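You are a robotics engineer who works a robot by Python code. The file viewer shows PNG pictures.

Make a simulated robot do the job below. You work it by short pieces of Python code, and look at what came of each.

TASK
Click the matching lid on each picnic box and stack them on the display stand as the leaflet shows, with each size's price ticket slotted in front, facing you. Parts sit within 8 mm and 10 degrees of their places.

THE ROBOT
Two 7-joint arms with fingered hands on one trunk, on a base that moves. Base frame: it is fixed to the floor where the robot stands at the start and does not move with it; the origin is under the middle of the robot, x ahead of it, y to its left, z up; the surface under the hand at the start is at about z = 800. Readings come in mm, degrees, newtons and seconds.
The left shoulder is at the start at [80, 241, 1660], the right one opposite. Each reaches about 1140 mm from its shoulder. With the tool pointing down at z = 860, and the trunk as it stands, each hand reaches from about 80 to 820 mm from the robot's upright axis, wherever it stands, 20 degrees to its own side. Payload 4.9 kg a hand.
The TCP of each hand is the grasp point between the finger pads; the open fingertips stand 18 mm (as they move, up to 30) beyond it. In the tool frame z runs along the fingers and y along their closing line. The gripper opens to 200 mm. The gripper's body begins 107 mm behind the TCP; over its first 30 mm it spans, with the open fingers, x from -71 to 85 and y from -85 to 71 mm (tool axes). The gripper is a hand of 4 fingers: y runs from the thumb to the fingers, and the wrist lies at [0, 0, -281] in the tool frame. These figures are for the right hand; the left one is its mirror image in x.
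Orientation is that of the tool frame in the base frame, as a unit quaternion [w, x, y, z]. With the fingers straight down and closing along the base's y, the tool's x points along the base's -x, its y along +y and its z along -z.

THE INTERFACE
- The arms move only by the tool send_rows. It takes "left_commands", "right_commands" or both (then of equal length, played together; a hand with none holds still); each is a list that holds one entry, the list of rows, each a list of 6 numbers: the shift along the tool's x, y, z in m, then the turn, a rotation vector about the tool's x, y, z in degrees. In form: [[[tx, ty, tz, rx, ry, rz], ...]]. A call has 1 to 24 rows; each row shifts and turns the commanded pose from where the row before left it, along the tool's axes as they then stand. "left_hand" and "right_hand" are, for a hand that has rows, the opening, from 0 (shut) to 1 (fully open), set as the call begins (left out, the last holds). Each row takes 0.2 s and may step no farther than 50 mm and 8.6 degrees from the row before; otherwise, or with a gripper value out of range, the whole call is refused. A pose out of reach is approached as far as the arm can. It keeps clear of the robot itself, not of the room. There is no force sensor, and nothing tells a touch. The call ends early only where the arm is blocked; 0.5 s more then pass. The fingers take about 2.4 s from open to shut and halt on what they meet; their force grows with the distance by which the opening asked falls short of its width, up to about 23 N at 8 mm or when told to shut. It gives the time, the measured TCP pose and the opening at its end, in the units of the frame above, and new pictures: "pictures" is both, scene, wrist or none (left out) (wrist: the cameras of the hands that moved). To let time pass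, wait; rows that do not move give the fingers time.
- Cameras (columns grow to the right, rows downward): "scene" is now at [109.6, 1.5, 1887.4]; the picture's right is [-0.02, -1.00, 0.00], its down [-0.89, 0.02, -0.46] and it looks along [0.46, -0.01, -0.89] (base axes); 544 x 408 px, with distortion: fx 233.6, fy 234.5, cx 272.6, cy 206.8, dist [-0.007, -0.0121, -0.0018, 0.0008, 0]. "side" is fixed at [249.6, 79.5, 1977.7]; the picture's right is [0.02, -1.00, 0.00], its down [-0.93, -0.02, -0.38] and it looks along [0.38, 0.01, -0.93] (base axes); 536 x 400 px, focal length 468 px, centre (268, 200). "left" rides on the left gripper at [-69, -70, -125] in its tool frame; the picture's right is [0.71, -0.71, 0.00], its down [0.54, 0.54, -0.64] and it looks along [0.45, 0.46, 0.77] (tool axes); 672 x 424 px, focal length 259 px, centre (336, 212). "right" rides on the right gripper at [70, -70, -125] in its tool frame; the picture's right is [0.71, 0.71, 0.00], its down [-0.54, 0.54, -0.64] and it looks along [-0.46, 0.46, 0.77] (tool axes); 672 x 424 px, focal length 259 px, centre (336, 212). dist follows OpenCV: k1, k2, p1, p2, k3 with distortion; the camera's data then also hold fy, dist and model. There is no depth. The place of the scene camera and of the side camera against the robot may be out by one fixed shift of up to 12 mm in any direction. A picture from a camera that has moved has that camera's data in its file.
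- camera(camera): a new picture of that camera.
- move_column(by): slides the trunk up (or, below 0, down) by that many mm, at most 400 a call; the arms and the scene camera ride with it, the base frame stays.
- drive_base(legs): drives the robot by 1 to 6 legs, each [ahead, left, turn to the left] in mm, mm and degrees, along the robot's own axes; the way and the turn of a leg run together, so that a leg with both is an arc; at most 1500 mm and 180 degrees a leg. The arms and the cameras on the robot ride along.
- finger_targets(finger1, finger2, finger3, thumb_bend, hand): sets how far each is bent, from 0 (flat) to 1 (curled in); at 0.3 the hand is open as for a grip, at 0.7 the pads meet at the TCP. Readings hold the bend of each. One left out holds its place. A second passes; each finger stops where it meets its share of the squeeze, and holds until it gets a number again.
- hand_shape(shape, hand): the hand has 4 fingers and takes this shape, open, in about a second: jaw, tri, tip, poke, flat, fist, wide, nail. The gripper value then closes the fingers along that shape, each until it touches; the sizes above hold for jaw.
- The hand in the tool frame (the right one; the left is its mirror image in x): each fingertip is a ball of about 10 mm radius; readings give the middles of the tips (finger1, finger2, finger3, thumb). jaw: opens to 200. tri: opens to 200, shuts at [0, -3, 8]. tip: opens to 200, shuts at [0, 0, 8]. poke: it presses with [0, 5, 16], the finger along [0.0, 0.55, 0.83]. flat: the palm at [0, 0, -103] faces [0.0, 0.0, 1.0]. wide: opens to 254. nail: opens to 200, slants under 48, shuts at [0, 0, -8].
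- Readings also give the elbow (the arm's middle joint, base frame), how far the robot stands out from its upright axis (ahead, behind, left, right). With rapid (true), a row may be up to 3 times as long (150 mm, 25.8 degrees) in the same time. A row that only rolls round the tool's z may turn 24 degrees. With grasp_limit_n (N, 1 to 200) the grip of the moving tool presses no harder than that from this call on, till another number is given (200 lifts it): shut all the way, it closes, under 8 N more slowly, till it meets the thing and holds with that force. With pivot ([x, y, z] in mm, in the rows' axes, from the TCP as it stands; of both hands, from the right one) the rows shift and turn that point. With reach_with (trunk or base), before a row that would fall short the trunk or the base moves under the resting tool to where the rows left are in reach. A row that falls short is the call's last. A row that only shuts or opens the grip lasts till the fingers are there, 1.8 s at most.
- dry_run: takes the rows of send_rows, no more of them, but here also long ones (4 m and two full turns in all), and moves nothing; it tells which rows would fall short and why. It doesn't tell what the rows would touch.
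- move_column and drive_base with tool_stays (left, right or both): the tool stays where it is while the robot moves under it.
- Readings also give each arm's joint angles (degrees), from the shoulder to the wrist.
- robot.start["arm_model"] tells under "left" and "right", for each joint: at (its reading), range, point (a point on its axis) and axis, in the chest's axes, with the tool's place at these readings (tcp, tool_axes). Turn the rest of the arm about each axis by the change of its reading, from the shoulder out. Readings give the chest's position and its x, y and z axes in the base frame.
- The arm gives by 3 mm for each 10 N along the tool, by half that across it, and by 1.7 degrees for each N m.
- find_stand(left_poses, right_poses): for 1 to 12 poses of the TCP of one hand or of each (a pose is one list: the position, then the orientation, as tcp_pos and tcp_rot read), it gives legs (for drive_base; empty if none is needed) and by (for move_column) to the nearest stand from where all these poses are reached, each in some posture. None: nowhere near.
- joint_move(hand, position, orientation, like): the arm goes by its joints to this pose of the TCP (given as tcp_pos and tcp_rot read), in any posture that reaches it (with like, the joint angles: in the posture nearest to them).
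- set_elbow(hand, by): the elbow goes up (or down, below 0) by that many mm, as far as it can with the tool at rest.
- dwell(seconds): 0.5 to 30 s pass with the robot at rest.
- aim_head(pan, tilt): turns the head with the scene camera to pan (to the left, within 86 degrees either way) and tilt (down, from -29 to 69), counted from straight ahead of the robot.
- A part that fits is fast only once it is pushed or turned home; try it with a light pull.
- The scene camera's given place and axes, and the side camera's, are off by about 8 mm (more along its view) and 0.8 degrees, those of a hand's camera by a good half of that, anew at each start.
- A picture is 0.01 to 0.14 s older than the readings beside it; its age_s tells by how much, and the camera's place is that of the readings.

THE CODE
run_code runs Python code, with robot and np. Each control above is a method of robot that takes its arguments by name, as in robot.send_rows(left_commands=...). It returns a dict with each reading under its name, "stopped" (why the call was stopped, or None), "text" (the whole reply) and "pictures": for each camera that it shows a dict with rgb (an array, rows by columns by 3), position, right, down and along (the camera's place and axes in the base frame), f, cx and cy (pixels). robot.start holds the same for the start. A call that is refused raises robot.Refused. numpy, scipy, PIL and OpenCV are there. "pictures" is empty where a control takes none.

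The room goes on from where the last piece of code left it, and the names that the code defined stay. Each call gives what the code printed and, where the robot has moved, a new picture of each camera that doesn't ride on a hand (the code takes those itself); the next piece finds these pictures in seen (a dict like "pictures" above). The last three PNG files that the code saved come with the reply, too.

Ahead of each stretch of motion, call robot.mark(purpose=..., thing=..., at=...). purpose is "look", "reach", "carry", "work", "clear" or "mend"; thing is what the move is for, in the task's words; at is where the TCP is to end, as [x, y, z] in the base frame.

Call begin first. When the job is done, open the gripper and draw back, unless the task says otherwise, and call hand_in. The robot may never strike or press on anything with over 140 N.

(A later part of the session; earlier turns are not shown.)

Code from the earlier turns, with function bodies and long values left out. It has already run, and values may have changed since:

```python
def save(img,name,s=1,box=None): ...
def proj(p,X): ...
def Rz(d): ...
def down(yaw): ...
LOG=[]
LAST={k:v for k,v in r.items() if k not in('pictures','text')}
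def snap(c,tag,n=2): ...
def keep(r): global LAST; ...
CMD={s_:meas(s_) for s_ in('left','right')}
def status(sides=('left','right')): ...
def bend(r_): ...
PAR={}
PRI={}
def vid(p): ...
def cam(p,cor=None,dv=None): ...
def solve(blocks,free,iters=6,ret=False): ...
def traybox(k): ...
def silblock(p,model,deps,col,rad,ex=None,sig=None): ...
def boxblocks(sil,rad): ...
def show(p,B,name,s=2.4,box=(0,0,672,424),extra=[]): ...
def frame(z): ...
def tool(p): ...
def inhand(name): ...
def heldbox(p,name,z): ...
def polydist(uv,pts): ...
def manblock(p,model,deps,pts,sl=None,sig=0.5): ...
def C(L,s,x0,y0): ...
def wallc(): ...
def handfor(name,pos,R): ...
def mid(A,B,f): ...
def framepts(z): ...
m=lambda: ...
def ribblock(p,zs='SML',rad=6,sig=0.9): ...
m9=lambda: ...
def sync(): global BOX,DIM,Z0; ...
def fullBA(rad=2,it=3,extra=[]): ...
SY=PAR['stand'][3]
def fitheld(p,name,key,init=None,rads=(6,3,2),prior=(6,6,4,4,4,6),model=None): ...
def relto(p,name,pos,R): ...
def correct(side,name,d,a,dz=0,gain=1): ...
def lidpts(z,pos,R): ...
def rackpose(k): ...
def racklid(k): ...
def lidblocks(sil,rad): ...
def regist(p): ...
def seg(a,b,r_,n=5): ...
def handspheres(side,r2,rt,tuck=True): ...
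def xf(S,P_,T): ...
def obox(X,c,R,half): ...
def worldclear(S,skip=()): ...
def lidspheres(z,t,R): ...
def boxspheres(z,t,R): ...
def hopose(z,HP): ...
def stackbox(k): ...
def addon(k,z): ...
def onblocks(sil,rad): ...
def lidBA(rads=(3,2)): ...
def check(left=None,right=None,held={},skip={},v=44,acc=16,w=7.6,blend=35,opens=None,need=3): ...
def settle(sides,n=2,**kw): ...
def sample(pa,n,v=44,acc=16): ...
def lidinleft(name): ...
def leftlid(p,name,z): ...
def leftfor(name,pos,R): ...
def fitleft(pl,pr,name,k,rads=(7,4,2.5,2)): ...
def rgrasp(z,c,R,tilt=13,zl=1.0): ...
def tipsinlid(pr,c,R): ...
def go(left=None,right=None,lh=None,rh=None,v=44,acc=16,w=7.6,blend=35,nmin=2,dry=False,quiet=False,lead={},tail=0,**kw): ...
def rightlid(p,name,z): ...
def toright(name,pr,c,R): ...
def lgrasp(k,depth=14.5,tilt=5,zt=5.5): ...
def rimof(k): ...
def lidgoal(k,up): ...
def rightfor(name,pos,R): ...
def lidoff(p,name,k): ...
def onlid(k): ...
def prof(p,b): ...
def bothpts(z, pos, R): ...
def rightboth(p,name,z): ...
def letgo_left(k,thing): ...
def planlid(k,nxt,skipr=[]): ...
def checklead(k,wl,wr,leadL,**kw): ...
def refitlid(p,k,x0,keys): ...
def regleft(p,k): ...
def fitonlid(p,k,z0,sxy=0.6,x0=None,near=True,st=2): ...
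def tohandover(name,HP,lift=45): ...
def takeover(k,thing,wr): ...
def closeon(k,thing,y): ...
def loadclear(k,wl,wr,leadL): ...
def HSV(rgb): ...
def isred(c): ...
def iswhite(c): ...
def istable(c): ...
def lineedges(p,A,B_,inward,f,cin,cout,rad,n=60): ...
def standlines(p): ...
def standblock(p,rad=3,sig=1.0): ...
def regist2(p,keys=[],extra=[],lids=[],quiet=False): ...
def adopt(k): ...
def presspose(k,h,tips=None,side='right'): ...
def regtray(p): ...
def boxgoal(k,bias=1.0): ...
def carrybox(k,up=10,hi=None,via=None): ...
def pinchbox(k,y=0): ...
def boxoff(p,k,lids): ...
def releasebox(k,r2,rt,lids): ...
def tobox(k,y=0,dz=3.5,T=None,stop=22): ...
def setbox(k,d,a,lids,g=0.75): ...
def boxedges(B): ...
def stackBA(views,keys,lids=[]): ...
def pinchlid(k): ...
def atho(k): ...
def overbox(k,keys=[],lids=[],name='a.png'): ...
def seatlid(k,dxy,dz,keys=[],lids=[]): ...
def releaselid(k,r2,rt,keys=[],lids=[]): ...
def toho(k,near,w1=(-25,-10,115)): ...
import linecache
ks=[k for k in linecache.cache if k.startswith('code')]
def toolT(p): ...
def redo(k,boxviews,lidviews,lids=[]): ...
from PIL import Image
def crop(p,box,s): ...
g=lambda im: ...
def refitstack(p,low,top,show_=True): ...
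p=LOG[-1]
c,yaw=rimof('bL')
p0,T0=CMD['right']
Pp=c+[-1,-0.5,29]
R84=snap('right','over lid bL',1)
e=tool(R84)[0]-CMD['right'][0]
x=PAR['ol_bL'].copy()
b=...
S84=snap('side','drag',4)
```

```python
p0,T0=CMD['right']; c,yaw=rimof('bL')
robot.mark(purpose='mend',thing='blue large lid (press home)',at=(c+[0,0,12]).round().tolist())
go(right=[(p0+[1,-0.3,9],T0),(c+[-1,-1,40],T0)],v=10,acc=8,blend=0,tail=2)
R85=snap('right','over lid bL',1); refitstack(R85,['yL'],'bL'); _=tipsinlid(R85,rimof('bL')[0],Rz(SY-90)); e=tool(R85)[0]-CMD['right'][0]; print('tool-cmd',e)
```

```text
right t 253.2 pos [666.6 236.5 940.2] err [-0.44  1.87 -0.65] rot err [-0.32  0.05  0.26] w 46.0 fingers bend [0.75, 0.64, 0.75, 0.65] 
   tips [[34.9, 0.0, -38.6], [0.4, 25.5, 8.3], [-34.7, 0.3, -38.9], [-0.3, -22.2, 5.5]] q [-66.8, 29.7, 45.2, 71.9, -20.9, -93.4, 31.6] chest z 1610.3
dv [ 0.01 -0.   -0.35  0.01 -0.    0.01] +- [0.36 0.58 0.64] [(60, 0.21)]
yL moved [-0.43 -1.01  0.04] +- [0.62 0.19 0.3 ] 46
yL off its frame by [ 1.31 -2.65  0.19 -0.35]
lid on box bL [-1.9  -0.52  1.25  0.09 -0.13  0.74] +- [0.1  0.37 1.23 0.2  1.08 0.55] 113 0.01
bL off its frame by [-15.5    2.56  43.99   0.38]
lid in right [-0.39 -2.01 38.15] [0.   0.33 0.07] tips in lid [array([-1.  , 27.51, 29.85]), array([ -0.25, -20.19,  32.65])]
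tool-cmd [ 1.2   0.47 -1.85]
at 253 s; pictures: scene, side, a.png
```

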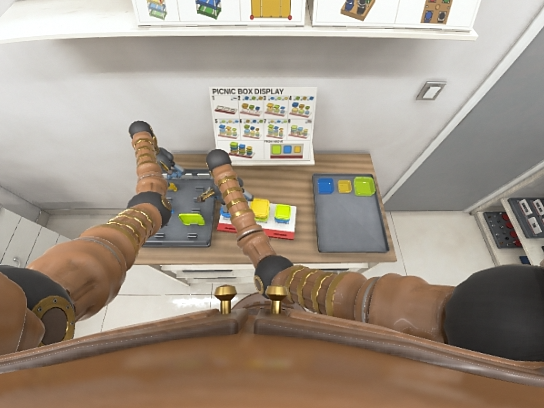

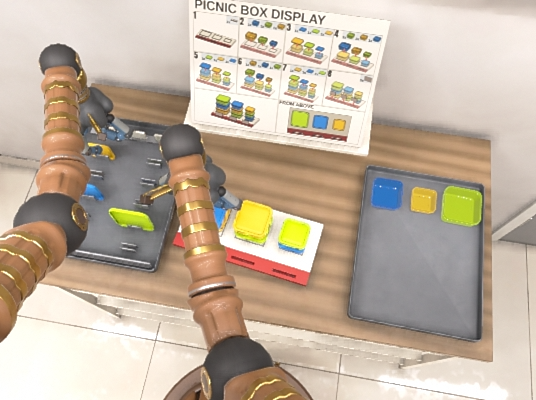

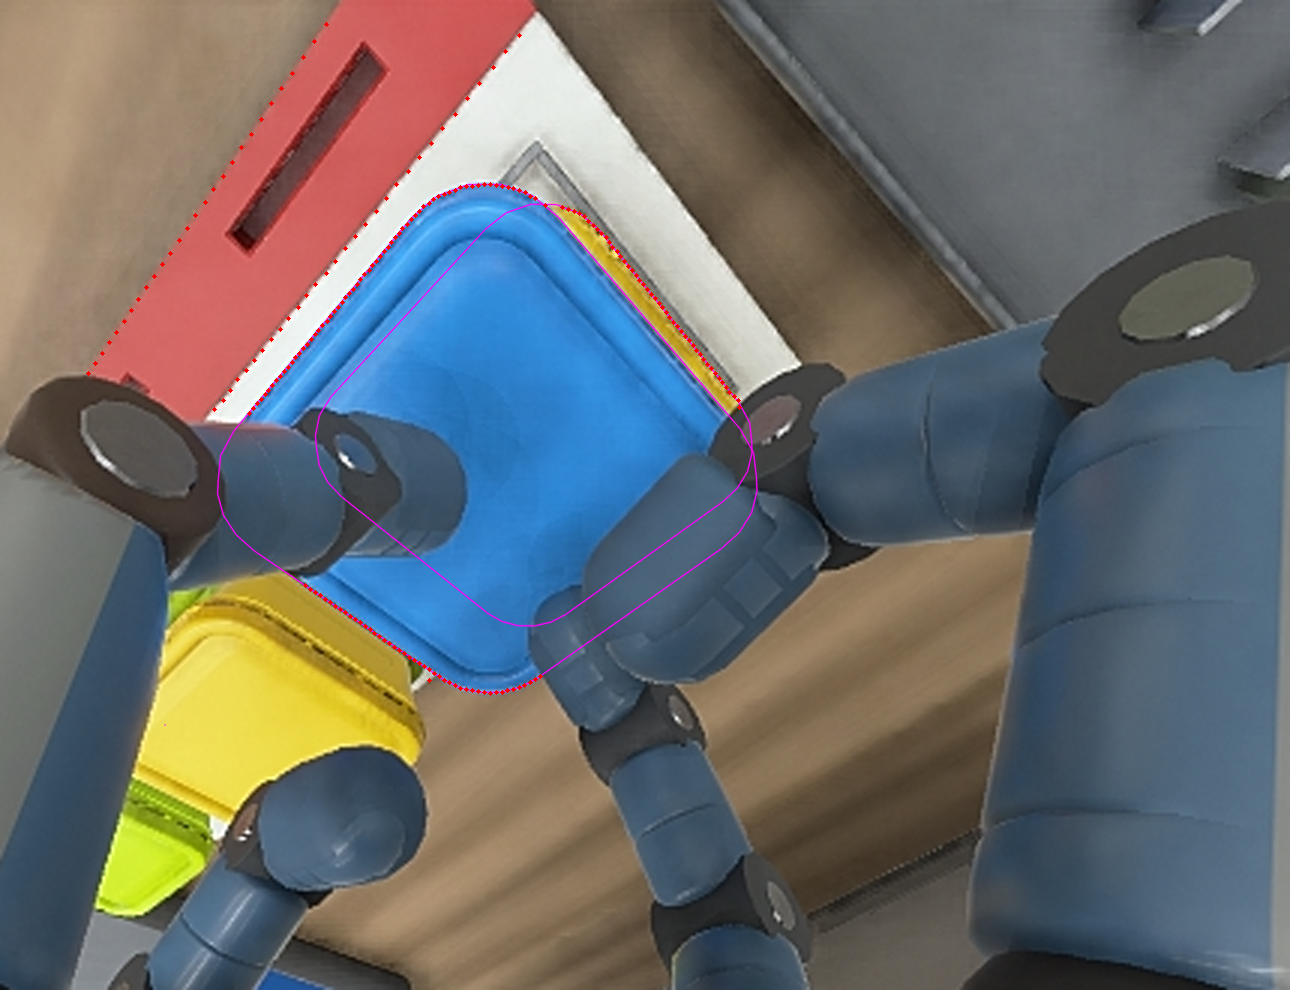

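```python
off=np.array([-0.8,-0.5,0])
Pa,Ta=presspose('bL',0); Pb,Tb=presspose('bL',13.0)
robot.mark(purpose='work',thing='blue large lid (press home)',at=(Pb+off).round().tolist())
go(right=[(Pa+off+[0,0,2],Ta),(Pb+off,Tb)],v=9,acc=5,blend=2,tail=1)
R86=snap('right','pressing bL',1); B=regist2(R86,[]); b=fitonlid(R86,'bL',0,sxy=2,near=False); print('tool-cmd',tool(R86)[0]-CMD['right'][0])
show(R86,B+[b],'a.png',2)
```

```text
right t 254.9 pos [666.  237.2 916.3] err [2.62 2.01 7.65] rot err [-0.33 -1.18 -0.02] w 38.8 fingers bend [0.75, 0.7, 0.75, 0.64] 
   tips [[34.9, 0.0, -38.6], [1.2, 16.6, 2.0], [-34.7, 0.3, -38.9], [-0.1, -16.3, -0.4]] q [-68.4, 27.0, 44.2, 71.6, -21.1, -87.5, 34.0] chest z 1610.6
dv [ 0.64 -0.2  -0.26 -0.01 -0.04  0.02] +- [0.34 0.58 0.64] [(56, 0.08)]
lid on box bL [-1.46  2.72 -0.4   0.01  0.04  0.26] +- [0.13 0.16 0.58 0.16 0.58 0.29] 175 0.02
tool-cmd [4.06 2.08 6.81]
at 255 s; pictures: scene, side, a.png
```

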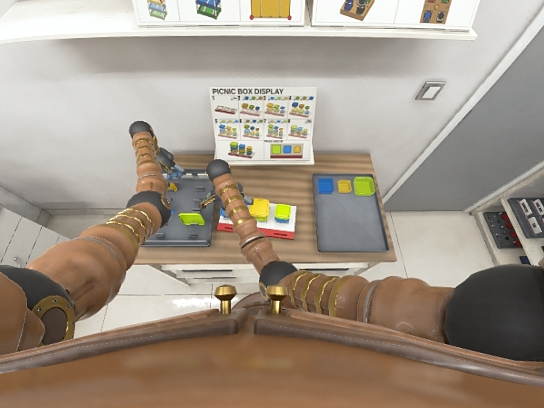

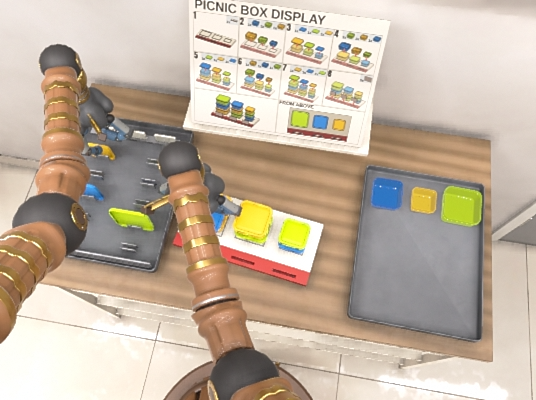

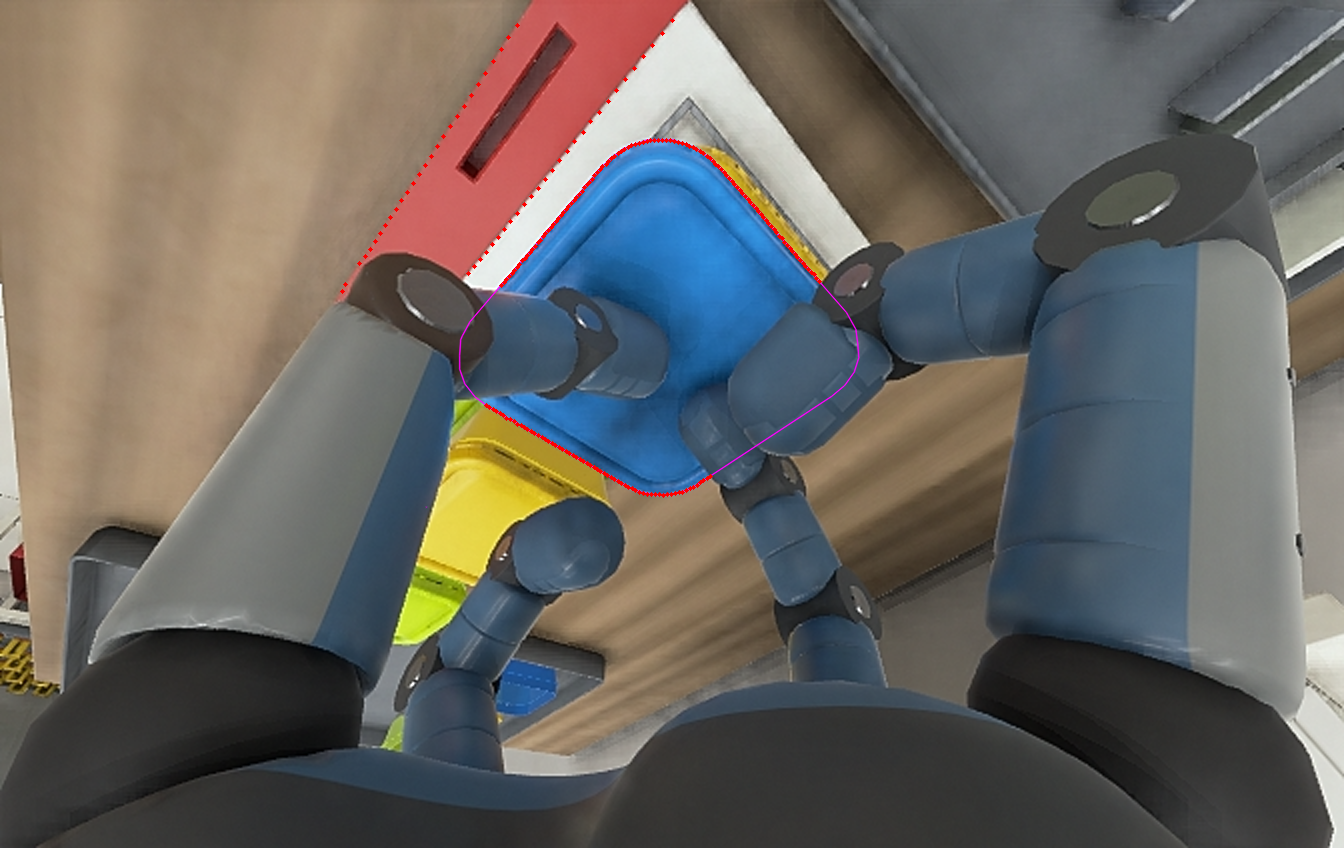

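```python
go(right=[(Pb+off-[0,0,2.5],Tb)],nmin=1)
adopt('bL'); c,yaw=rimof('bL')
robot.mark(purpose='mend',thing='blue large picnic box (back to centre)',at=(c+[0,0,8]).round().tolist())
go(right=[(Pb+off+[1.5,1.2,17],Tb),(c+[-1,-0.5,38],down(yaw))],v=12,acc=8,blend=0)
keep(robot.finger_targets(finger2=bend(66),thumb_bend=bend(66),hand='right')); status(['right'])
R87=snap('right','after press bL',1); refitstack(R87,['yL'],'bL'); _=tipsinlid(R87,PAR['ol_bL'][:3],Rz(SY-90)); e=tool(R87)[0]-CMD['right'][0]; print('tool-cmd',e)
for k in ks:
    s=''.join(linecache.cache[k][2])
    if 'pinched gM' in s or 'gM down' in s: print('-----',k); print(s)
```

```text
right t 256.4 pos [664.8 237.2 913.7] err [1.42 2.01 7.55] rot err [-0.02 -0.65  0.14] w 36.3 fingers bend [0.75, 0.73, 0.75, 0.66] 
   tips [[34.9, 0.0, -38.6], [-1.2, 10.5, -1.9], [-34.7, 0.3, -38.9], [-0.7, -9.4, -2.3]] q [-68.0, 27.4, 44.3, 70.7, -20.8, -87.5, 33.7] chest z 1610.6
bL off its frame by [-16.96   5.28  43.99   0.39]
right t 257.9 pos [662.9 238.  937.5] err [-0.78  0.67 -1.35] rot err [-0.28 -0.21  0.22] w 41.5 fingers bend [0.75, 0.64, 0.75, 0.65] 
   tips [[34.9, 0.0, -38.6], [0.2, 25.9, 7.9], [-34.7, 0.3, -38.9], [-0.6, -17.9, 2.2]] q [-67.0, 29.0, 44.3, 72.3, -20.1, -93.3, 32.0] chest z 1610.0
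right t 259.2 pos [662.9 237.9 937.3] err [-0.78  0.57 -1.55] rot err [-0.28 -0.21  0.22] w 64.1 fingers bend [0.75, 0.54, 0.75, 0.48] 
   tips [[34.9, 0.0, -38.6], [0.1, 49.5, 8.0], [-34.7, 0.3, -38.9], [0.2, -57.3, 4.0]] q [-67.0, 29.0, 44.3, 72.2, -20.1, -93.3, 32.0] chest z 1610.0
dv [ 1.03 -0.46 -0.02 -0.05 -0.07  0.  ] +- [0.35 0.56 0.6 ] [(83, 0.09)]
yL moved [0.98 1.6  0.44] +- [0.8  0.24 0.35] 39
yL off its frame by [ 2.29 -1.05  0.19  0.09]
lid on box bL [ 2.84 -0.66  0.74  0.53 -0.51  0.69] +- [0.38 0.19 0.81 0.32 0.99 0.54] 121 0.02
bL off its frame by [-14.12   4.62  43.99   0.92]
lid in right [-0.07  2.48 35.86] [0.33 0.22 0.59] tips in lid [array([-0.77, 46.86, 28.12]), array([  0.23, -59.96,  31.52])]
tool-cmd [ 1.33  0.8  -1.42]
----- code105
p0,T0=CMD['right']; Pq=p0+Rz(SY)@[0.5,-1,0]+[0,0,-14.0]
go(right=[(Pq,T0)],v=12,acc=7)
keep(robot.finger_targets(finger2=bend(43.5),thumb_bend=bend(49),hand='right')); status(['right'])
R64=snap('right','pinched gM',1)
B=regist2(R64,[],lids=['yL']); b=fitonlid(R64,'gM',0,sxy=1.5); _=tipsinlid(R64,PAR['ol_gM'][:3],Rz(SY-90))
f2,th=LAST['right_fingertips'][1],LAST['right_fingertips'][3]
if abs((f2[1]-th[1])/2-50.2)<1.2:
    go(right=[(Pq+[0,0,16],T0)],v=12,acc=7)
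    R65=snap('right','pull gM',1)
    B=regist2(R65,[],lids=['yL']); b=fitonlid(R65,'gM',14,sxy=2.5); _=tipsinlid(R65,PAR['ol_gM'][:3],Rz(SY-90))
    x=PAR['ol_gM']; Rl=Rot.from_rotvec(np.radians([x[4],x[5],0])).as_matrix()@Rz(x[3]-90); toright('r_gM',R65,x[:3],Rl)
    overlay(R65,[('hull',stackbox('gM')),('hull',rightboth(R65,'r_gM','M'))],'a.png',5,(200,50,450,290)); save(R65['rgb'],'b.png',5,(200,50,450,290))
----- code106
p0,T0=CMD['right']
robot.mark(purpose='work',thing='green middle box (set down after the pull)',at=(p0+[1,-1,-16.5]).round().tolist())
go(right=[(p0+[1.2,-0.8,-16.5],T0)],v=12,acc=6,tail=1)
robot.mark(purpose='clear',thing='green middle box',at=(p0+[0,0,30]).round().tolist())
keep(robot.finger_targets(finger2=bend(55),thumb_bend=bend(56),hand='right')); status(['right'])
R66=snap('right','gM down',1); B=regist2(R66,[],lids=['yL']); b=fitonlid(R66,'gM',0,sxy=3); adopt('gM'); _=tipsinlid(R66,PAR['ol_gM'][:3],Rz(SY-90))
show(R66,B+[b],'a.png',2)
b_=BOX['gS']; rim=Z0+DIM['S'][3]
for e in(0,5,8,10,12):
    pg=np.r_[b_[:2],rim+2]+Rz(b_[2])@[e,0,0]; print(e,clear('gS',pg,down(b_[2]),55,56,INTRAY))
at 259 s; pictures: scene, side, a.png
```

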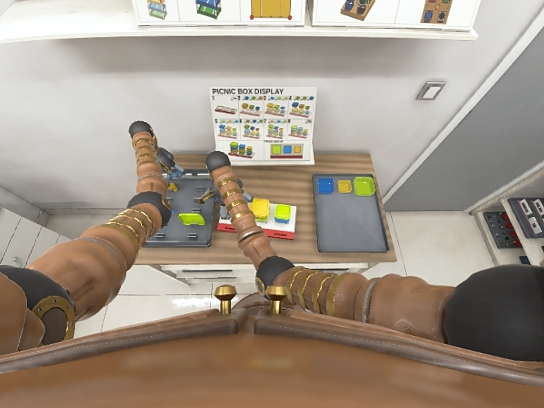

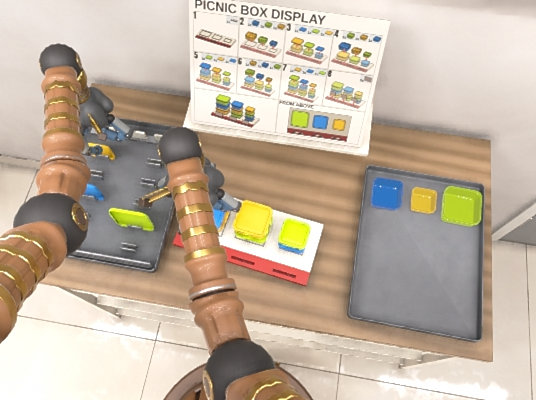

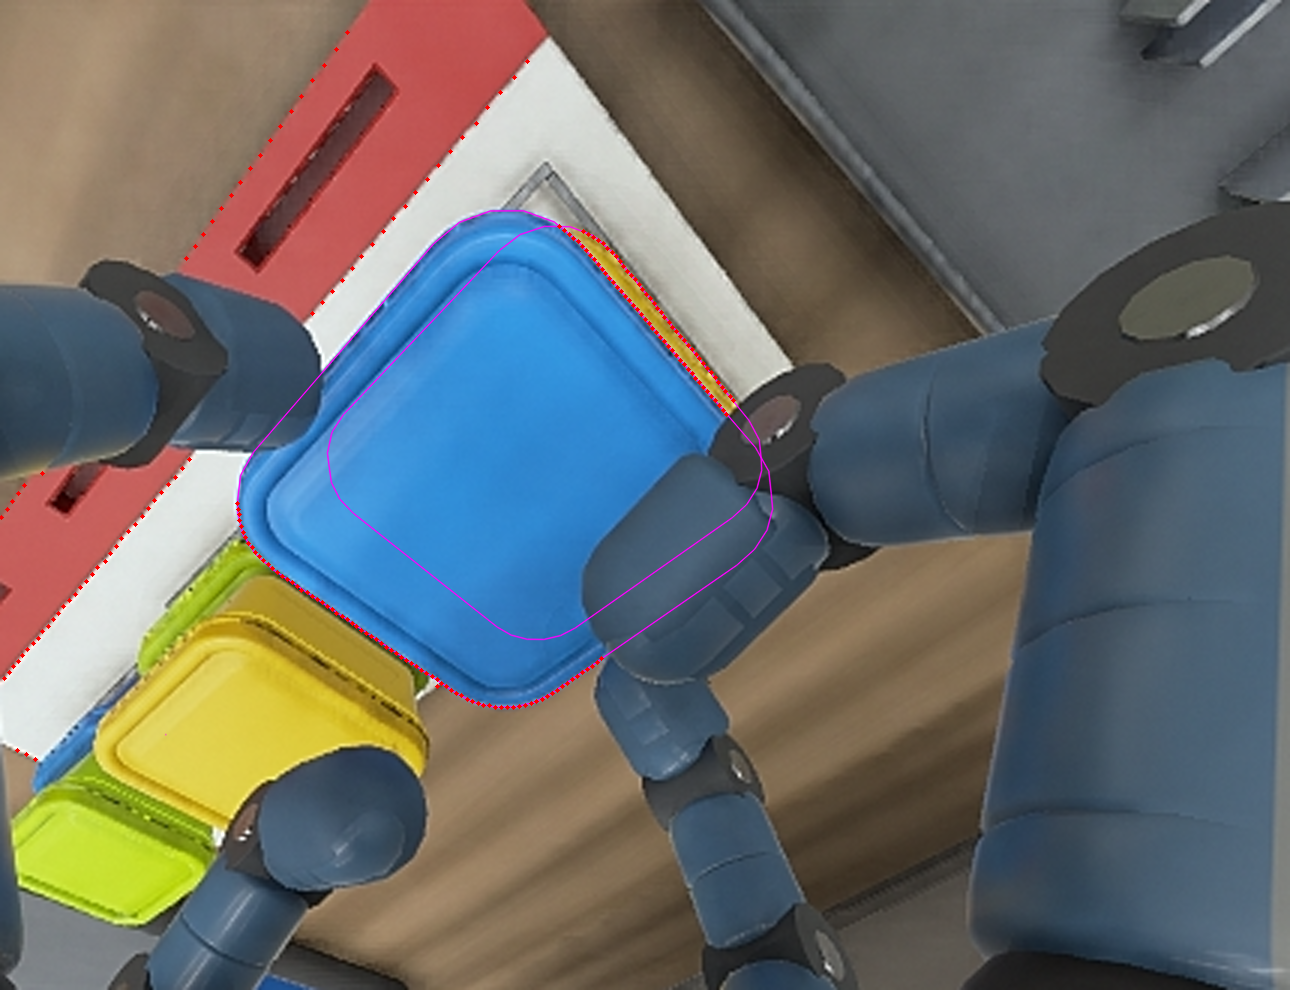

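```python
rr=robot.camera(camera='right'); print([k for k in rr.keys()]); print(rr['text'][:1500])
```

```text
['stopped', 'text', 'taken', 'pictures']
taken
at 259 s; pictures: none, as the robot has not moved
```

```python
R88=snap('right','after press bL',1)
Image.fromarray(np.hstack([crop(p_,(170,60,470,330),3) for p_ in(R87,R88)])).save('a.png')
print(robot.dry_run(right_commands=[[[0,0,0.001,0,0,0]]]).keys())
O,T=tool(R88)
for r_ in(49.5,58,66): print(r_,proj(cam(R88),np.array([O+T@[0,r_,8],O+T@[0,-r_,6]])))
```

```text
dict_keys(['stopped', 'text', 'every row is in reach', 'right fingertips at the last pose, as now bent (base frame)', 'pictures'])
49.5 [[384.37 230.97]
 [268.09 137.83]]
58 [[391.66 236.94]
 [254.3  126.58]]
66 [[398.24 242.34]
 [240.55 115.37]]
at 259 s; pictures: scene, side, a.png
```

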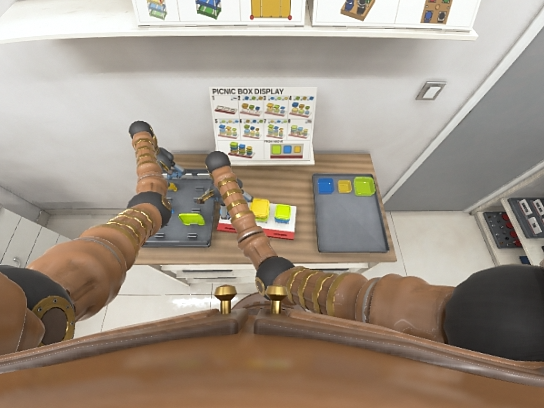

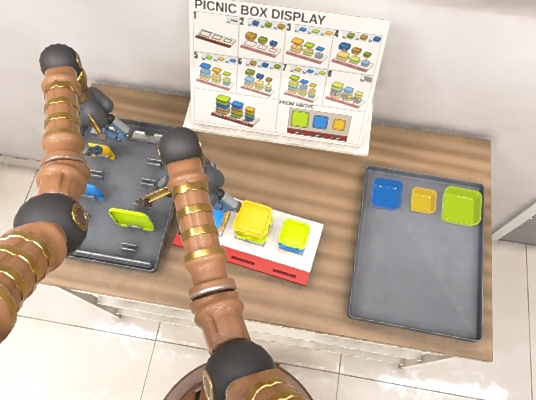

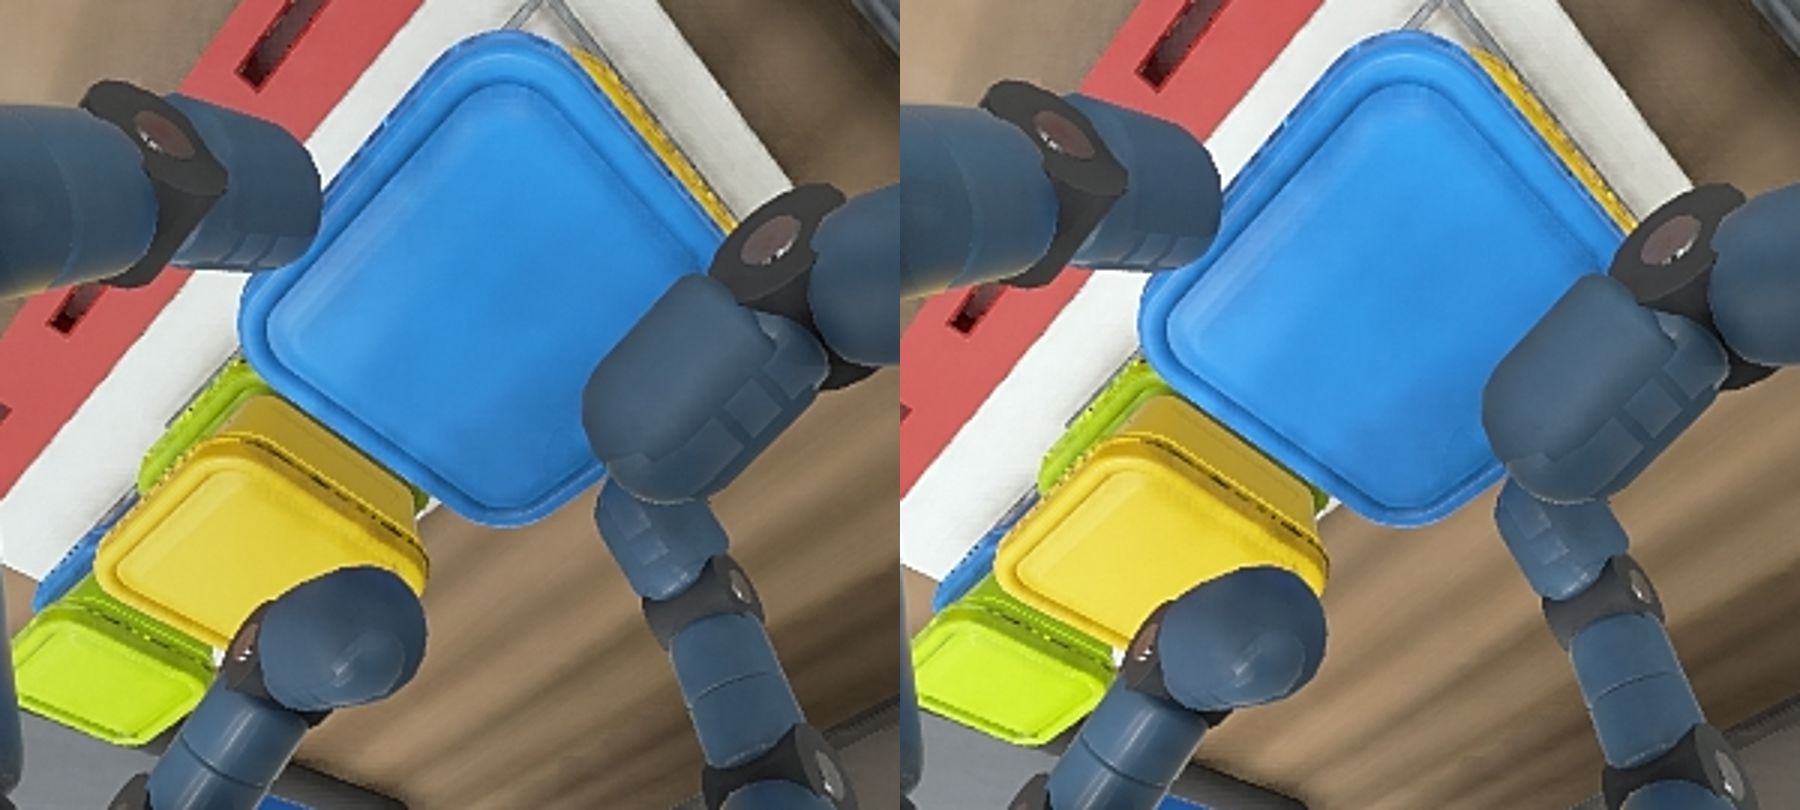

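```python
def tipsnow(side='right'):
    r=robot.dry_run(**{side+'_commands':[[[0,0,0,0,0,0]]]}); k=[k for k in r if 'fingertips' in k][0]
    X=np.array(r[k],float); P_,T=CMD[side]; return ((X-P_)@T).round(1)
print(tipsnow()); print(LAST['right_fingertips'])
```

```text
[[ 35.9  -1.1 -37.1]
 [  0.9  49.1   9.9]
 [-34.   -0.9 -37.1]
 [  1.2 -57.5   5.9]]
[[34.9, 0.0, -38.6], [0.1, 49.5, 8.0], [-34.7, 0.3, -38.9], [0.2, -57.3, 4.0]]
at 259 s; pictures: scene, side
```

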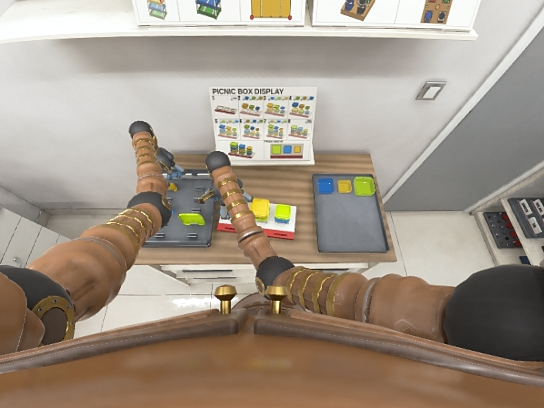

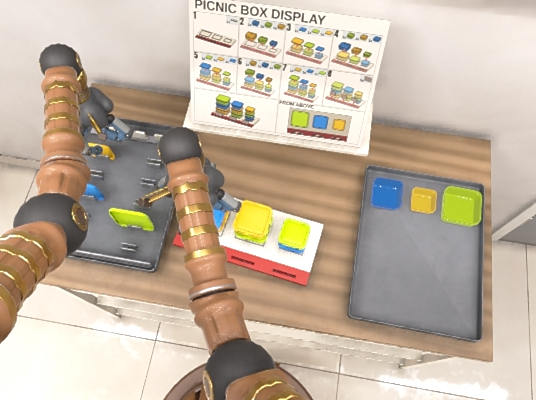

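```python
keep(robot.finger_targets(finger2=bend(68),thumb_bend=bend(74),hand='right')); status(['right'])
f2,th=LAST['right_fingertips'][1],LAST['right_fingertips'][3]
R89=snap('right','pre pinch bL',1); refitstack(R89,[],'bL',False); refitstack(R89,[],'bL'); _=tipsinlid(R89,PAR['ol_bL'][:3],Rz(SY-90)); e=tool(R89)[0]-CMD['right'][0]; print('tool-cmd',e)
```

```text
right t 260.1 pos [662.9 237.9 937.2] err [-0.78  0.57 -1.65] rot err [-0.28 -0.21  0.22] w 79.8 fingers bend [0.75, 0.46, 0.75, 0.44] 
   tips [[34.9, 0.0, -38.6], [0.2, 69.3, 8.8], [-34.7, 0.3, -38.9], [0.1, -73.8, 7.5]] q [-67.0, 29.0, 44.3, 72.2, -20.1, -93.3, 32.0] chest z 1610.0
dv [ 1.   -0.5   0.03 -0.06 -0.07  0.01] +- [0.35 0.56 0.57] [(111, 0.08)]
lid on box bL [-0.11  0.02  0.89  0.11 -0.41  0.54] +- [0.09 0.13 0.52 0.15 0.59 0.29] 199 0.01
bL off its frame by [-14.23   4.63  43.99   1.03]
dv [ 1.   -0.5   0.03 -0.06 -0.07  0.01] +- [0.35 0.56 0.57] [(111, 0.08)]
lid on box bL [-0.01 -0.01  0.88 -0.01 -0.41  0.54] +- [0.09 0.13 0.52 0.15 0.59 0.29] 199 0.01
bL off its frame by [-14.24   4.63  43.99   1.02]
lid in right [ 0.03  2.38 35.73] [0.32 0.24 0.61] tips in lid [array([-0.99, 66.76, 27.31]), array([  0.62, -76.34,  27.8 ])]
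tool-cmd [ 1.28  0.7  -1.4 ]
at 260 s; pictures: scene, side, a.png
```

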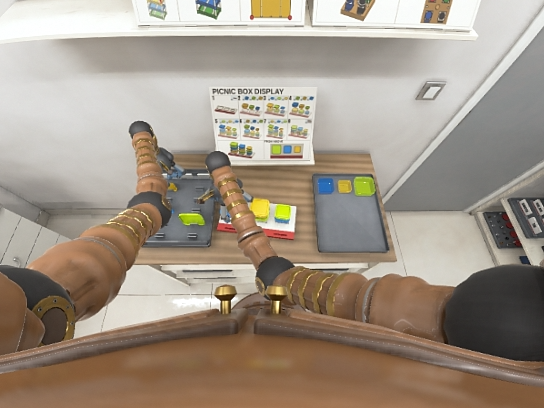

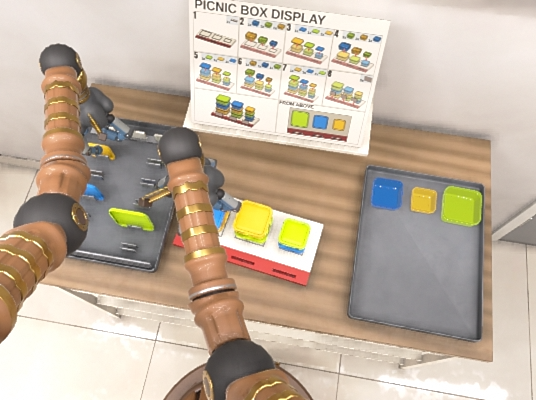

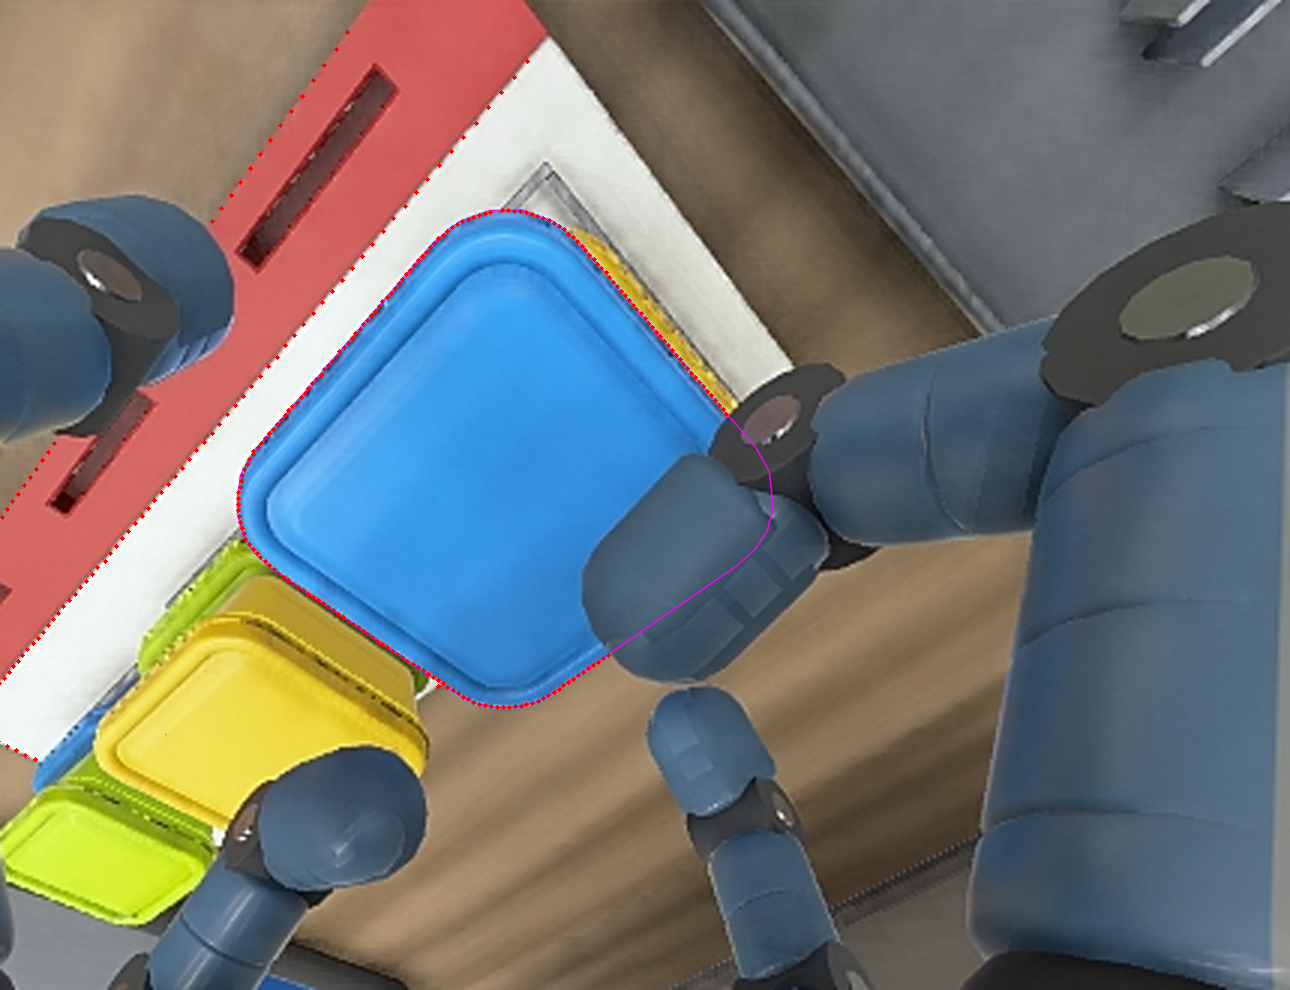

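```python
p0,T0=CMD['right']; Tq=Rz(0.6)@T0; Pq=p0+Rz(SY)@[2.6,0,0]+[0,0,-25.5]
go(right=[(Pq,Tq)],v=14,acc=8)
keep(robot.finger_targets(finger2=bend(58.05-7.0),thumb_bend=bend(58.05-1.5),hand='right')); status(['right'])
R90=snap('right','pinched bL',1)
B=regist2(R90,[]); b=fitonlid(R90,'bL',0,sxy=2,near=False); _=tipsinlid(R90,PAR['ol_bL'][:3],Rz(SY-90))
f2,th=LAST['right_fingertips'][1],LAST['right_fingertips'][3]; print((f2[1]-th[1])/2)
if abs((f2[1]-th[1])/2-58.05)<1.3:
    adopt('bL'); dd=np.r_[frame('L')[:2]+[0.8,-1.0]-PAR['ol_bL'][:2],0]; Tn=Rz(SY-PAR['ol_bL'][3])@Tq
    go(right=[(Pq+[0,0,10],Tq),(Pq+dd+[0,0,13],Tn)],v=12,acc=7,blend=4,tail=1)
    R91=snap('right','pull bL',1); PAR['on_bL'][:2]+=dd[:2]
    B=regist2(R91,[]); b=fitonlid(R91,'bL',12,sxy=3,near=False); _=tipsinlid(R91,PAR['ol_bL'][:3],Rz(SY-90))
    show(R91,B+[b],'a.png',4,(190,30,470,290)); save(R91['rgb'],'b.png',5,(190,30,470,290))
```

```text
right t 261.2 pos [665.5 237.5 910.1] err [-0.67  0.94 -3.25] rot err [-0.41 -0.02  0.04] w 79.8 fingers bend [0.75, 0.46, 0.75, 0.44] 
   tips [[34.9, 0.0, -38.6], [0.2, 69.3, 8.8], [-34.7, 0.3, -38.9], [0.1, -73.8, 7.5]] q [-66.1, 29.7, 45.3, 67.5, -20.9, -89.2, 31.4] chest z 1610.3
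right t 262.4 pos [665.4 237.5 909.9] err [-0.77  0.94 -3.45] rot err [-0.32  0.05  0.04] w 67.1 fingers bend [0.75, 0.51, 0.75, 0.51] 
   tips [[34.9, 0.0, -38.6], [1.3, 58.0, 8.6], [-34.7, 0.3, -38.9], [0.6, -58.3, 8.4]] q [-66.1, 29.7, 45.4, 67.5, -20.9, -89.2, 31.4] chest z 1610.3
dv [ 0.38 -0.12 -0.28 -0.   -0.03 -0.03] +- [0.34 0.58 0.65] [(55, 0.09)]
lid on box bL [-1.02  0.7   0.75  0.4   0.06  0.52] +- [0.07 0.12 0.38 0.13 0.42 0.21] 202 0.01
lid in right [-0.24 -0.86  8.2 ] [0.07 0.31 1.11] tips in lid [array([-2.68, 58.82, -0.35]), array([  0.27, -57.44,  -0.27])]
58.15
bL off its frame by [-15.25   5.33  43.99   1.42]
right t 263.8 pos [681.6 231.6 925.7] err [-0.62  1.37 -0.65] rot err [-0.53 -0.25  0.15] w 66.3 fingers bend [0.75, 0.5, 0.75, 0.51] 
   tips [[34.9, 0.0, -38.6], [0.7, 59.1, 8.7], [-34.7, 0.3, -38.9], [0.7, -57.2, 7.8]] q [-64.3, 31.2, 45.0, 67.2, -22.0, -90.0, 31.5] chest z 1610.3
dv [ 0.94 -0.29 -0.27 -0.02 -0.07  0.02] +- [0.35 0.58 0.66] [(46, 0.08)]
lid on box bL [ 0.59  0.57 13.58 -1.35  0.14  0.17] +- [0.23 0.21 0.54 0.46 0.73 0.29] 124 0.03
lid in right [-0.2  -1.37  8.29] [ 0.39  0.33 -0.34] tips in lid [array([-0.54, 60.48, -0.01]), array([ -1.24, -55.82,   0.11])]
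at 264 s; pictures: scene, side, a.png, b.png
```

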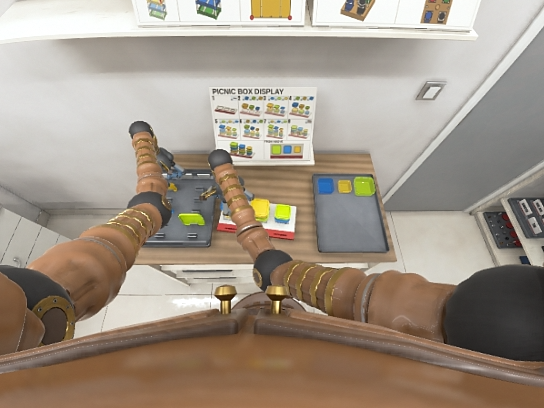

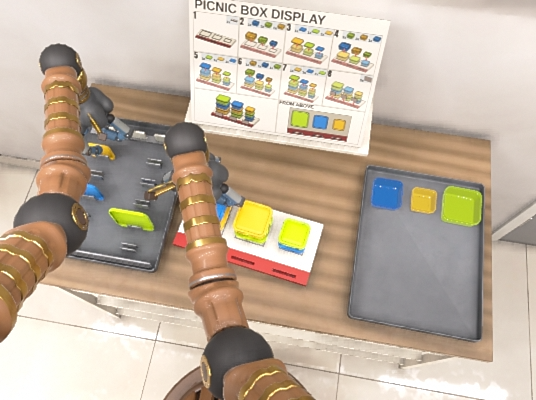

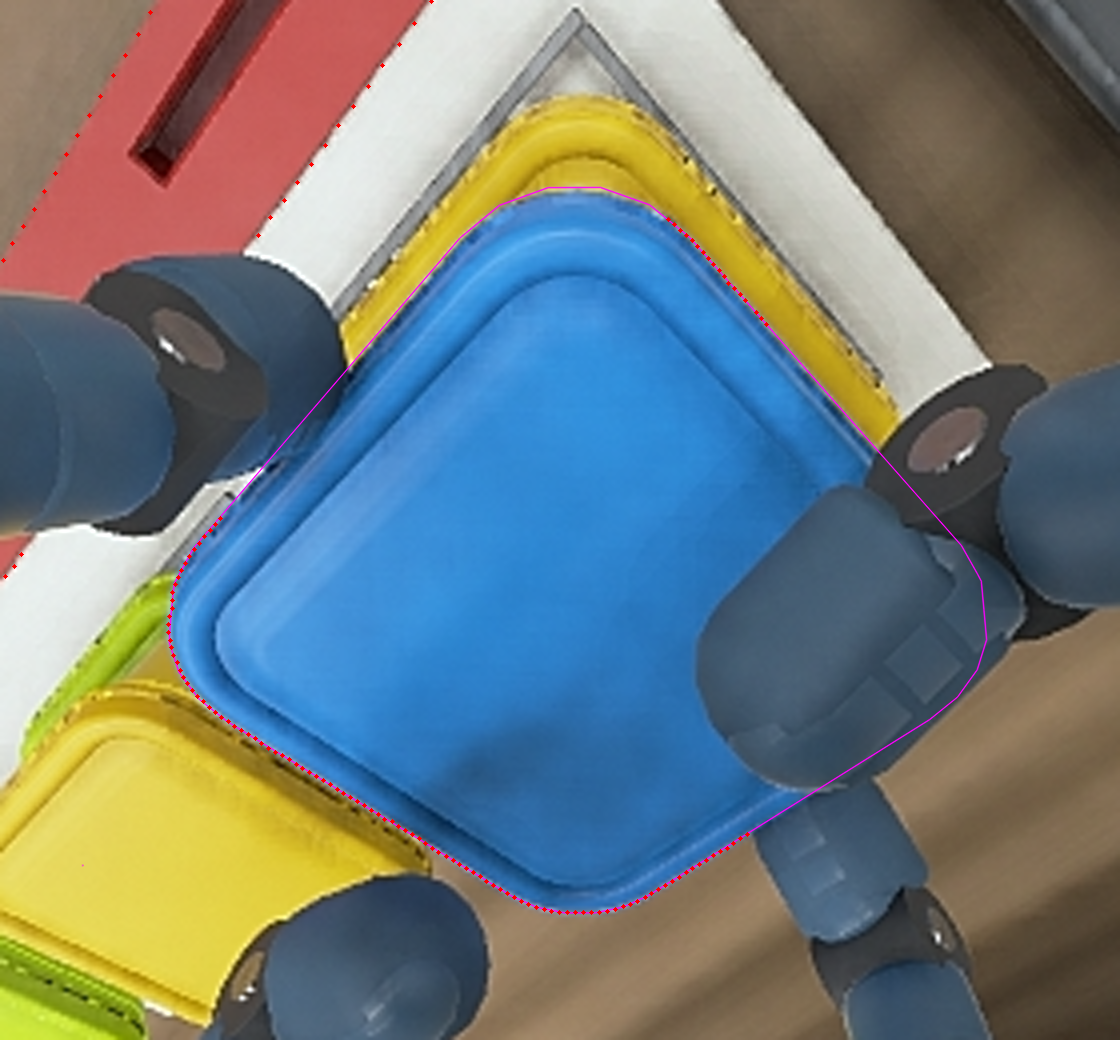

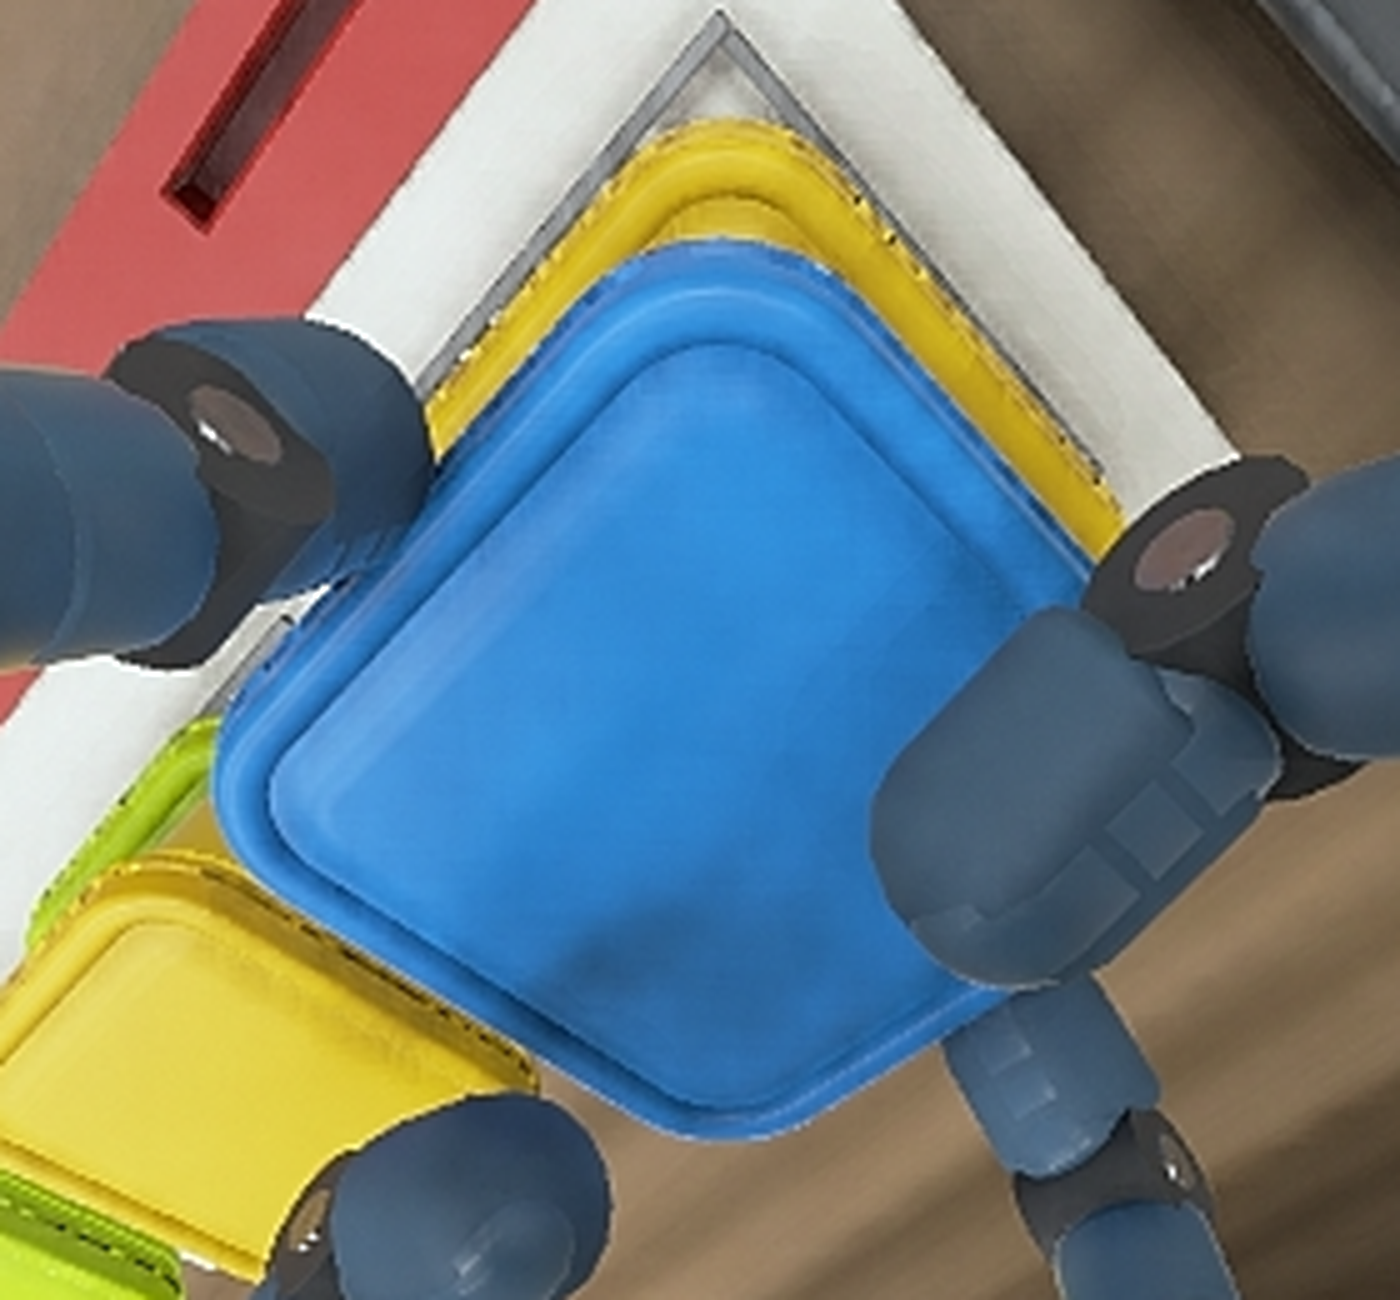

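```python
p0,T0=CMD['right']
go(right=[(p0+[-0.3,-0.6,-13.6],T0)],v=10,acc=6,tail=1)
robot.mark(purpose='clear',thing='blue large picnic box',at=(p0+[0,0,30]).round().tolist())
keep(robot.finger_targets(finger2=bend(65),thumb_bend=bend(64),hand='right')); status(['right'])
R92=snap('right','bL down',1); refitstack(R92,['yL'],'bL'); _=tipsinlid(R92,PAR['ol_bL'][:3],Rz(SY-90))
```

```text
right t 265.1 pos [681.2 231.3 909.6] err [-0.72  1.67 -3.15] rot err [-0.53 -0.25  0.15] w 66.3 fingers bend [0.75, 0.5, 0.75, 0.51] 
   tips [[34.9, 0.0, -38.6], [0.7, 59.1, 8.7], [-34.7, 0.3, -38.9], [0.7, -57.2, 7.8]] q [-63.8, 31.1, 44.8, 65.3, -21.9, -88.2, 31.8] chest z 1610.3
right t 266.2 pos [681.3 231.3 909.7] err [-0.62  1.67 -3.05] rot err [-0.53 -0.25  0.15] w 72.1 fingers bend [0.75, 0.48, 0.75, 0.48] 
   tips [[34.9, 0.0, -38.6], [0.7, 65.7, 6.8], [-34.7, 0.3, -38.9], [-0.6, -65.1, 7.4]] q [-63.8, 31.1, 44.8, 65.3, -21.9, -88.2, 31.8] chest z 1610.3
dv [ 0.72 -0.22 -0.36 -0.01 -0.05  0.02] +- [0.34 0.58 0.65] [(49, 0.1)]
yL moved [0.1  0.29 0.07] +- [0.09 0.07 0.19] 104
yL off its frame by [ 2.39 -0.77  0.19  0.16]
lid on box bL [-1.21 -0.21  0.6  -1.46 -0.03  0.03] +- [0.06 0.11 0.32 0.13 0.36 0.19] 218 0.02
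bL off its frame by [-0.41 -1.21 43.99 -0.04]
lid in right [-0.15 -2.03  8.96] [ 0.44  0.27 -0.42] tips in lid [array([-0.36, 67.72,  2.68]), array([ -0.01, -63.08,   1.08])]
at 266 s; pictures: scene, side, a.png
```

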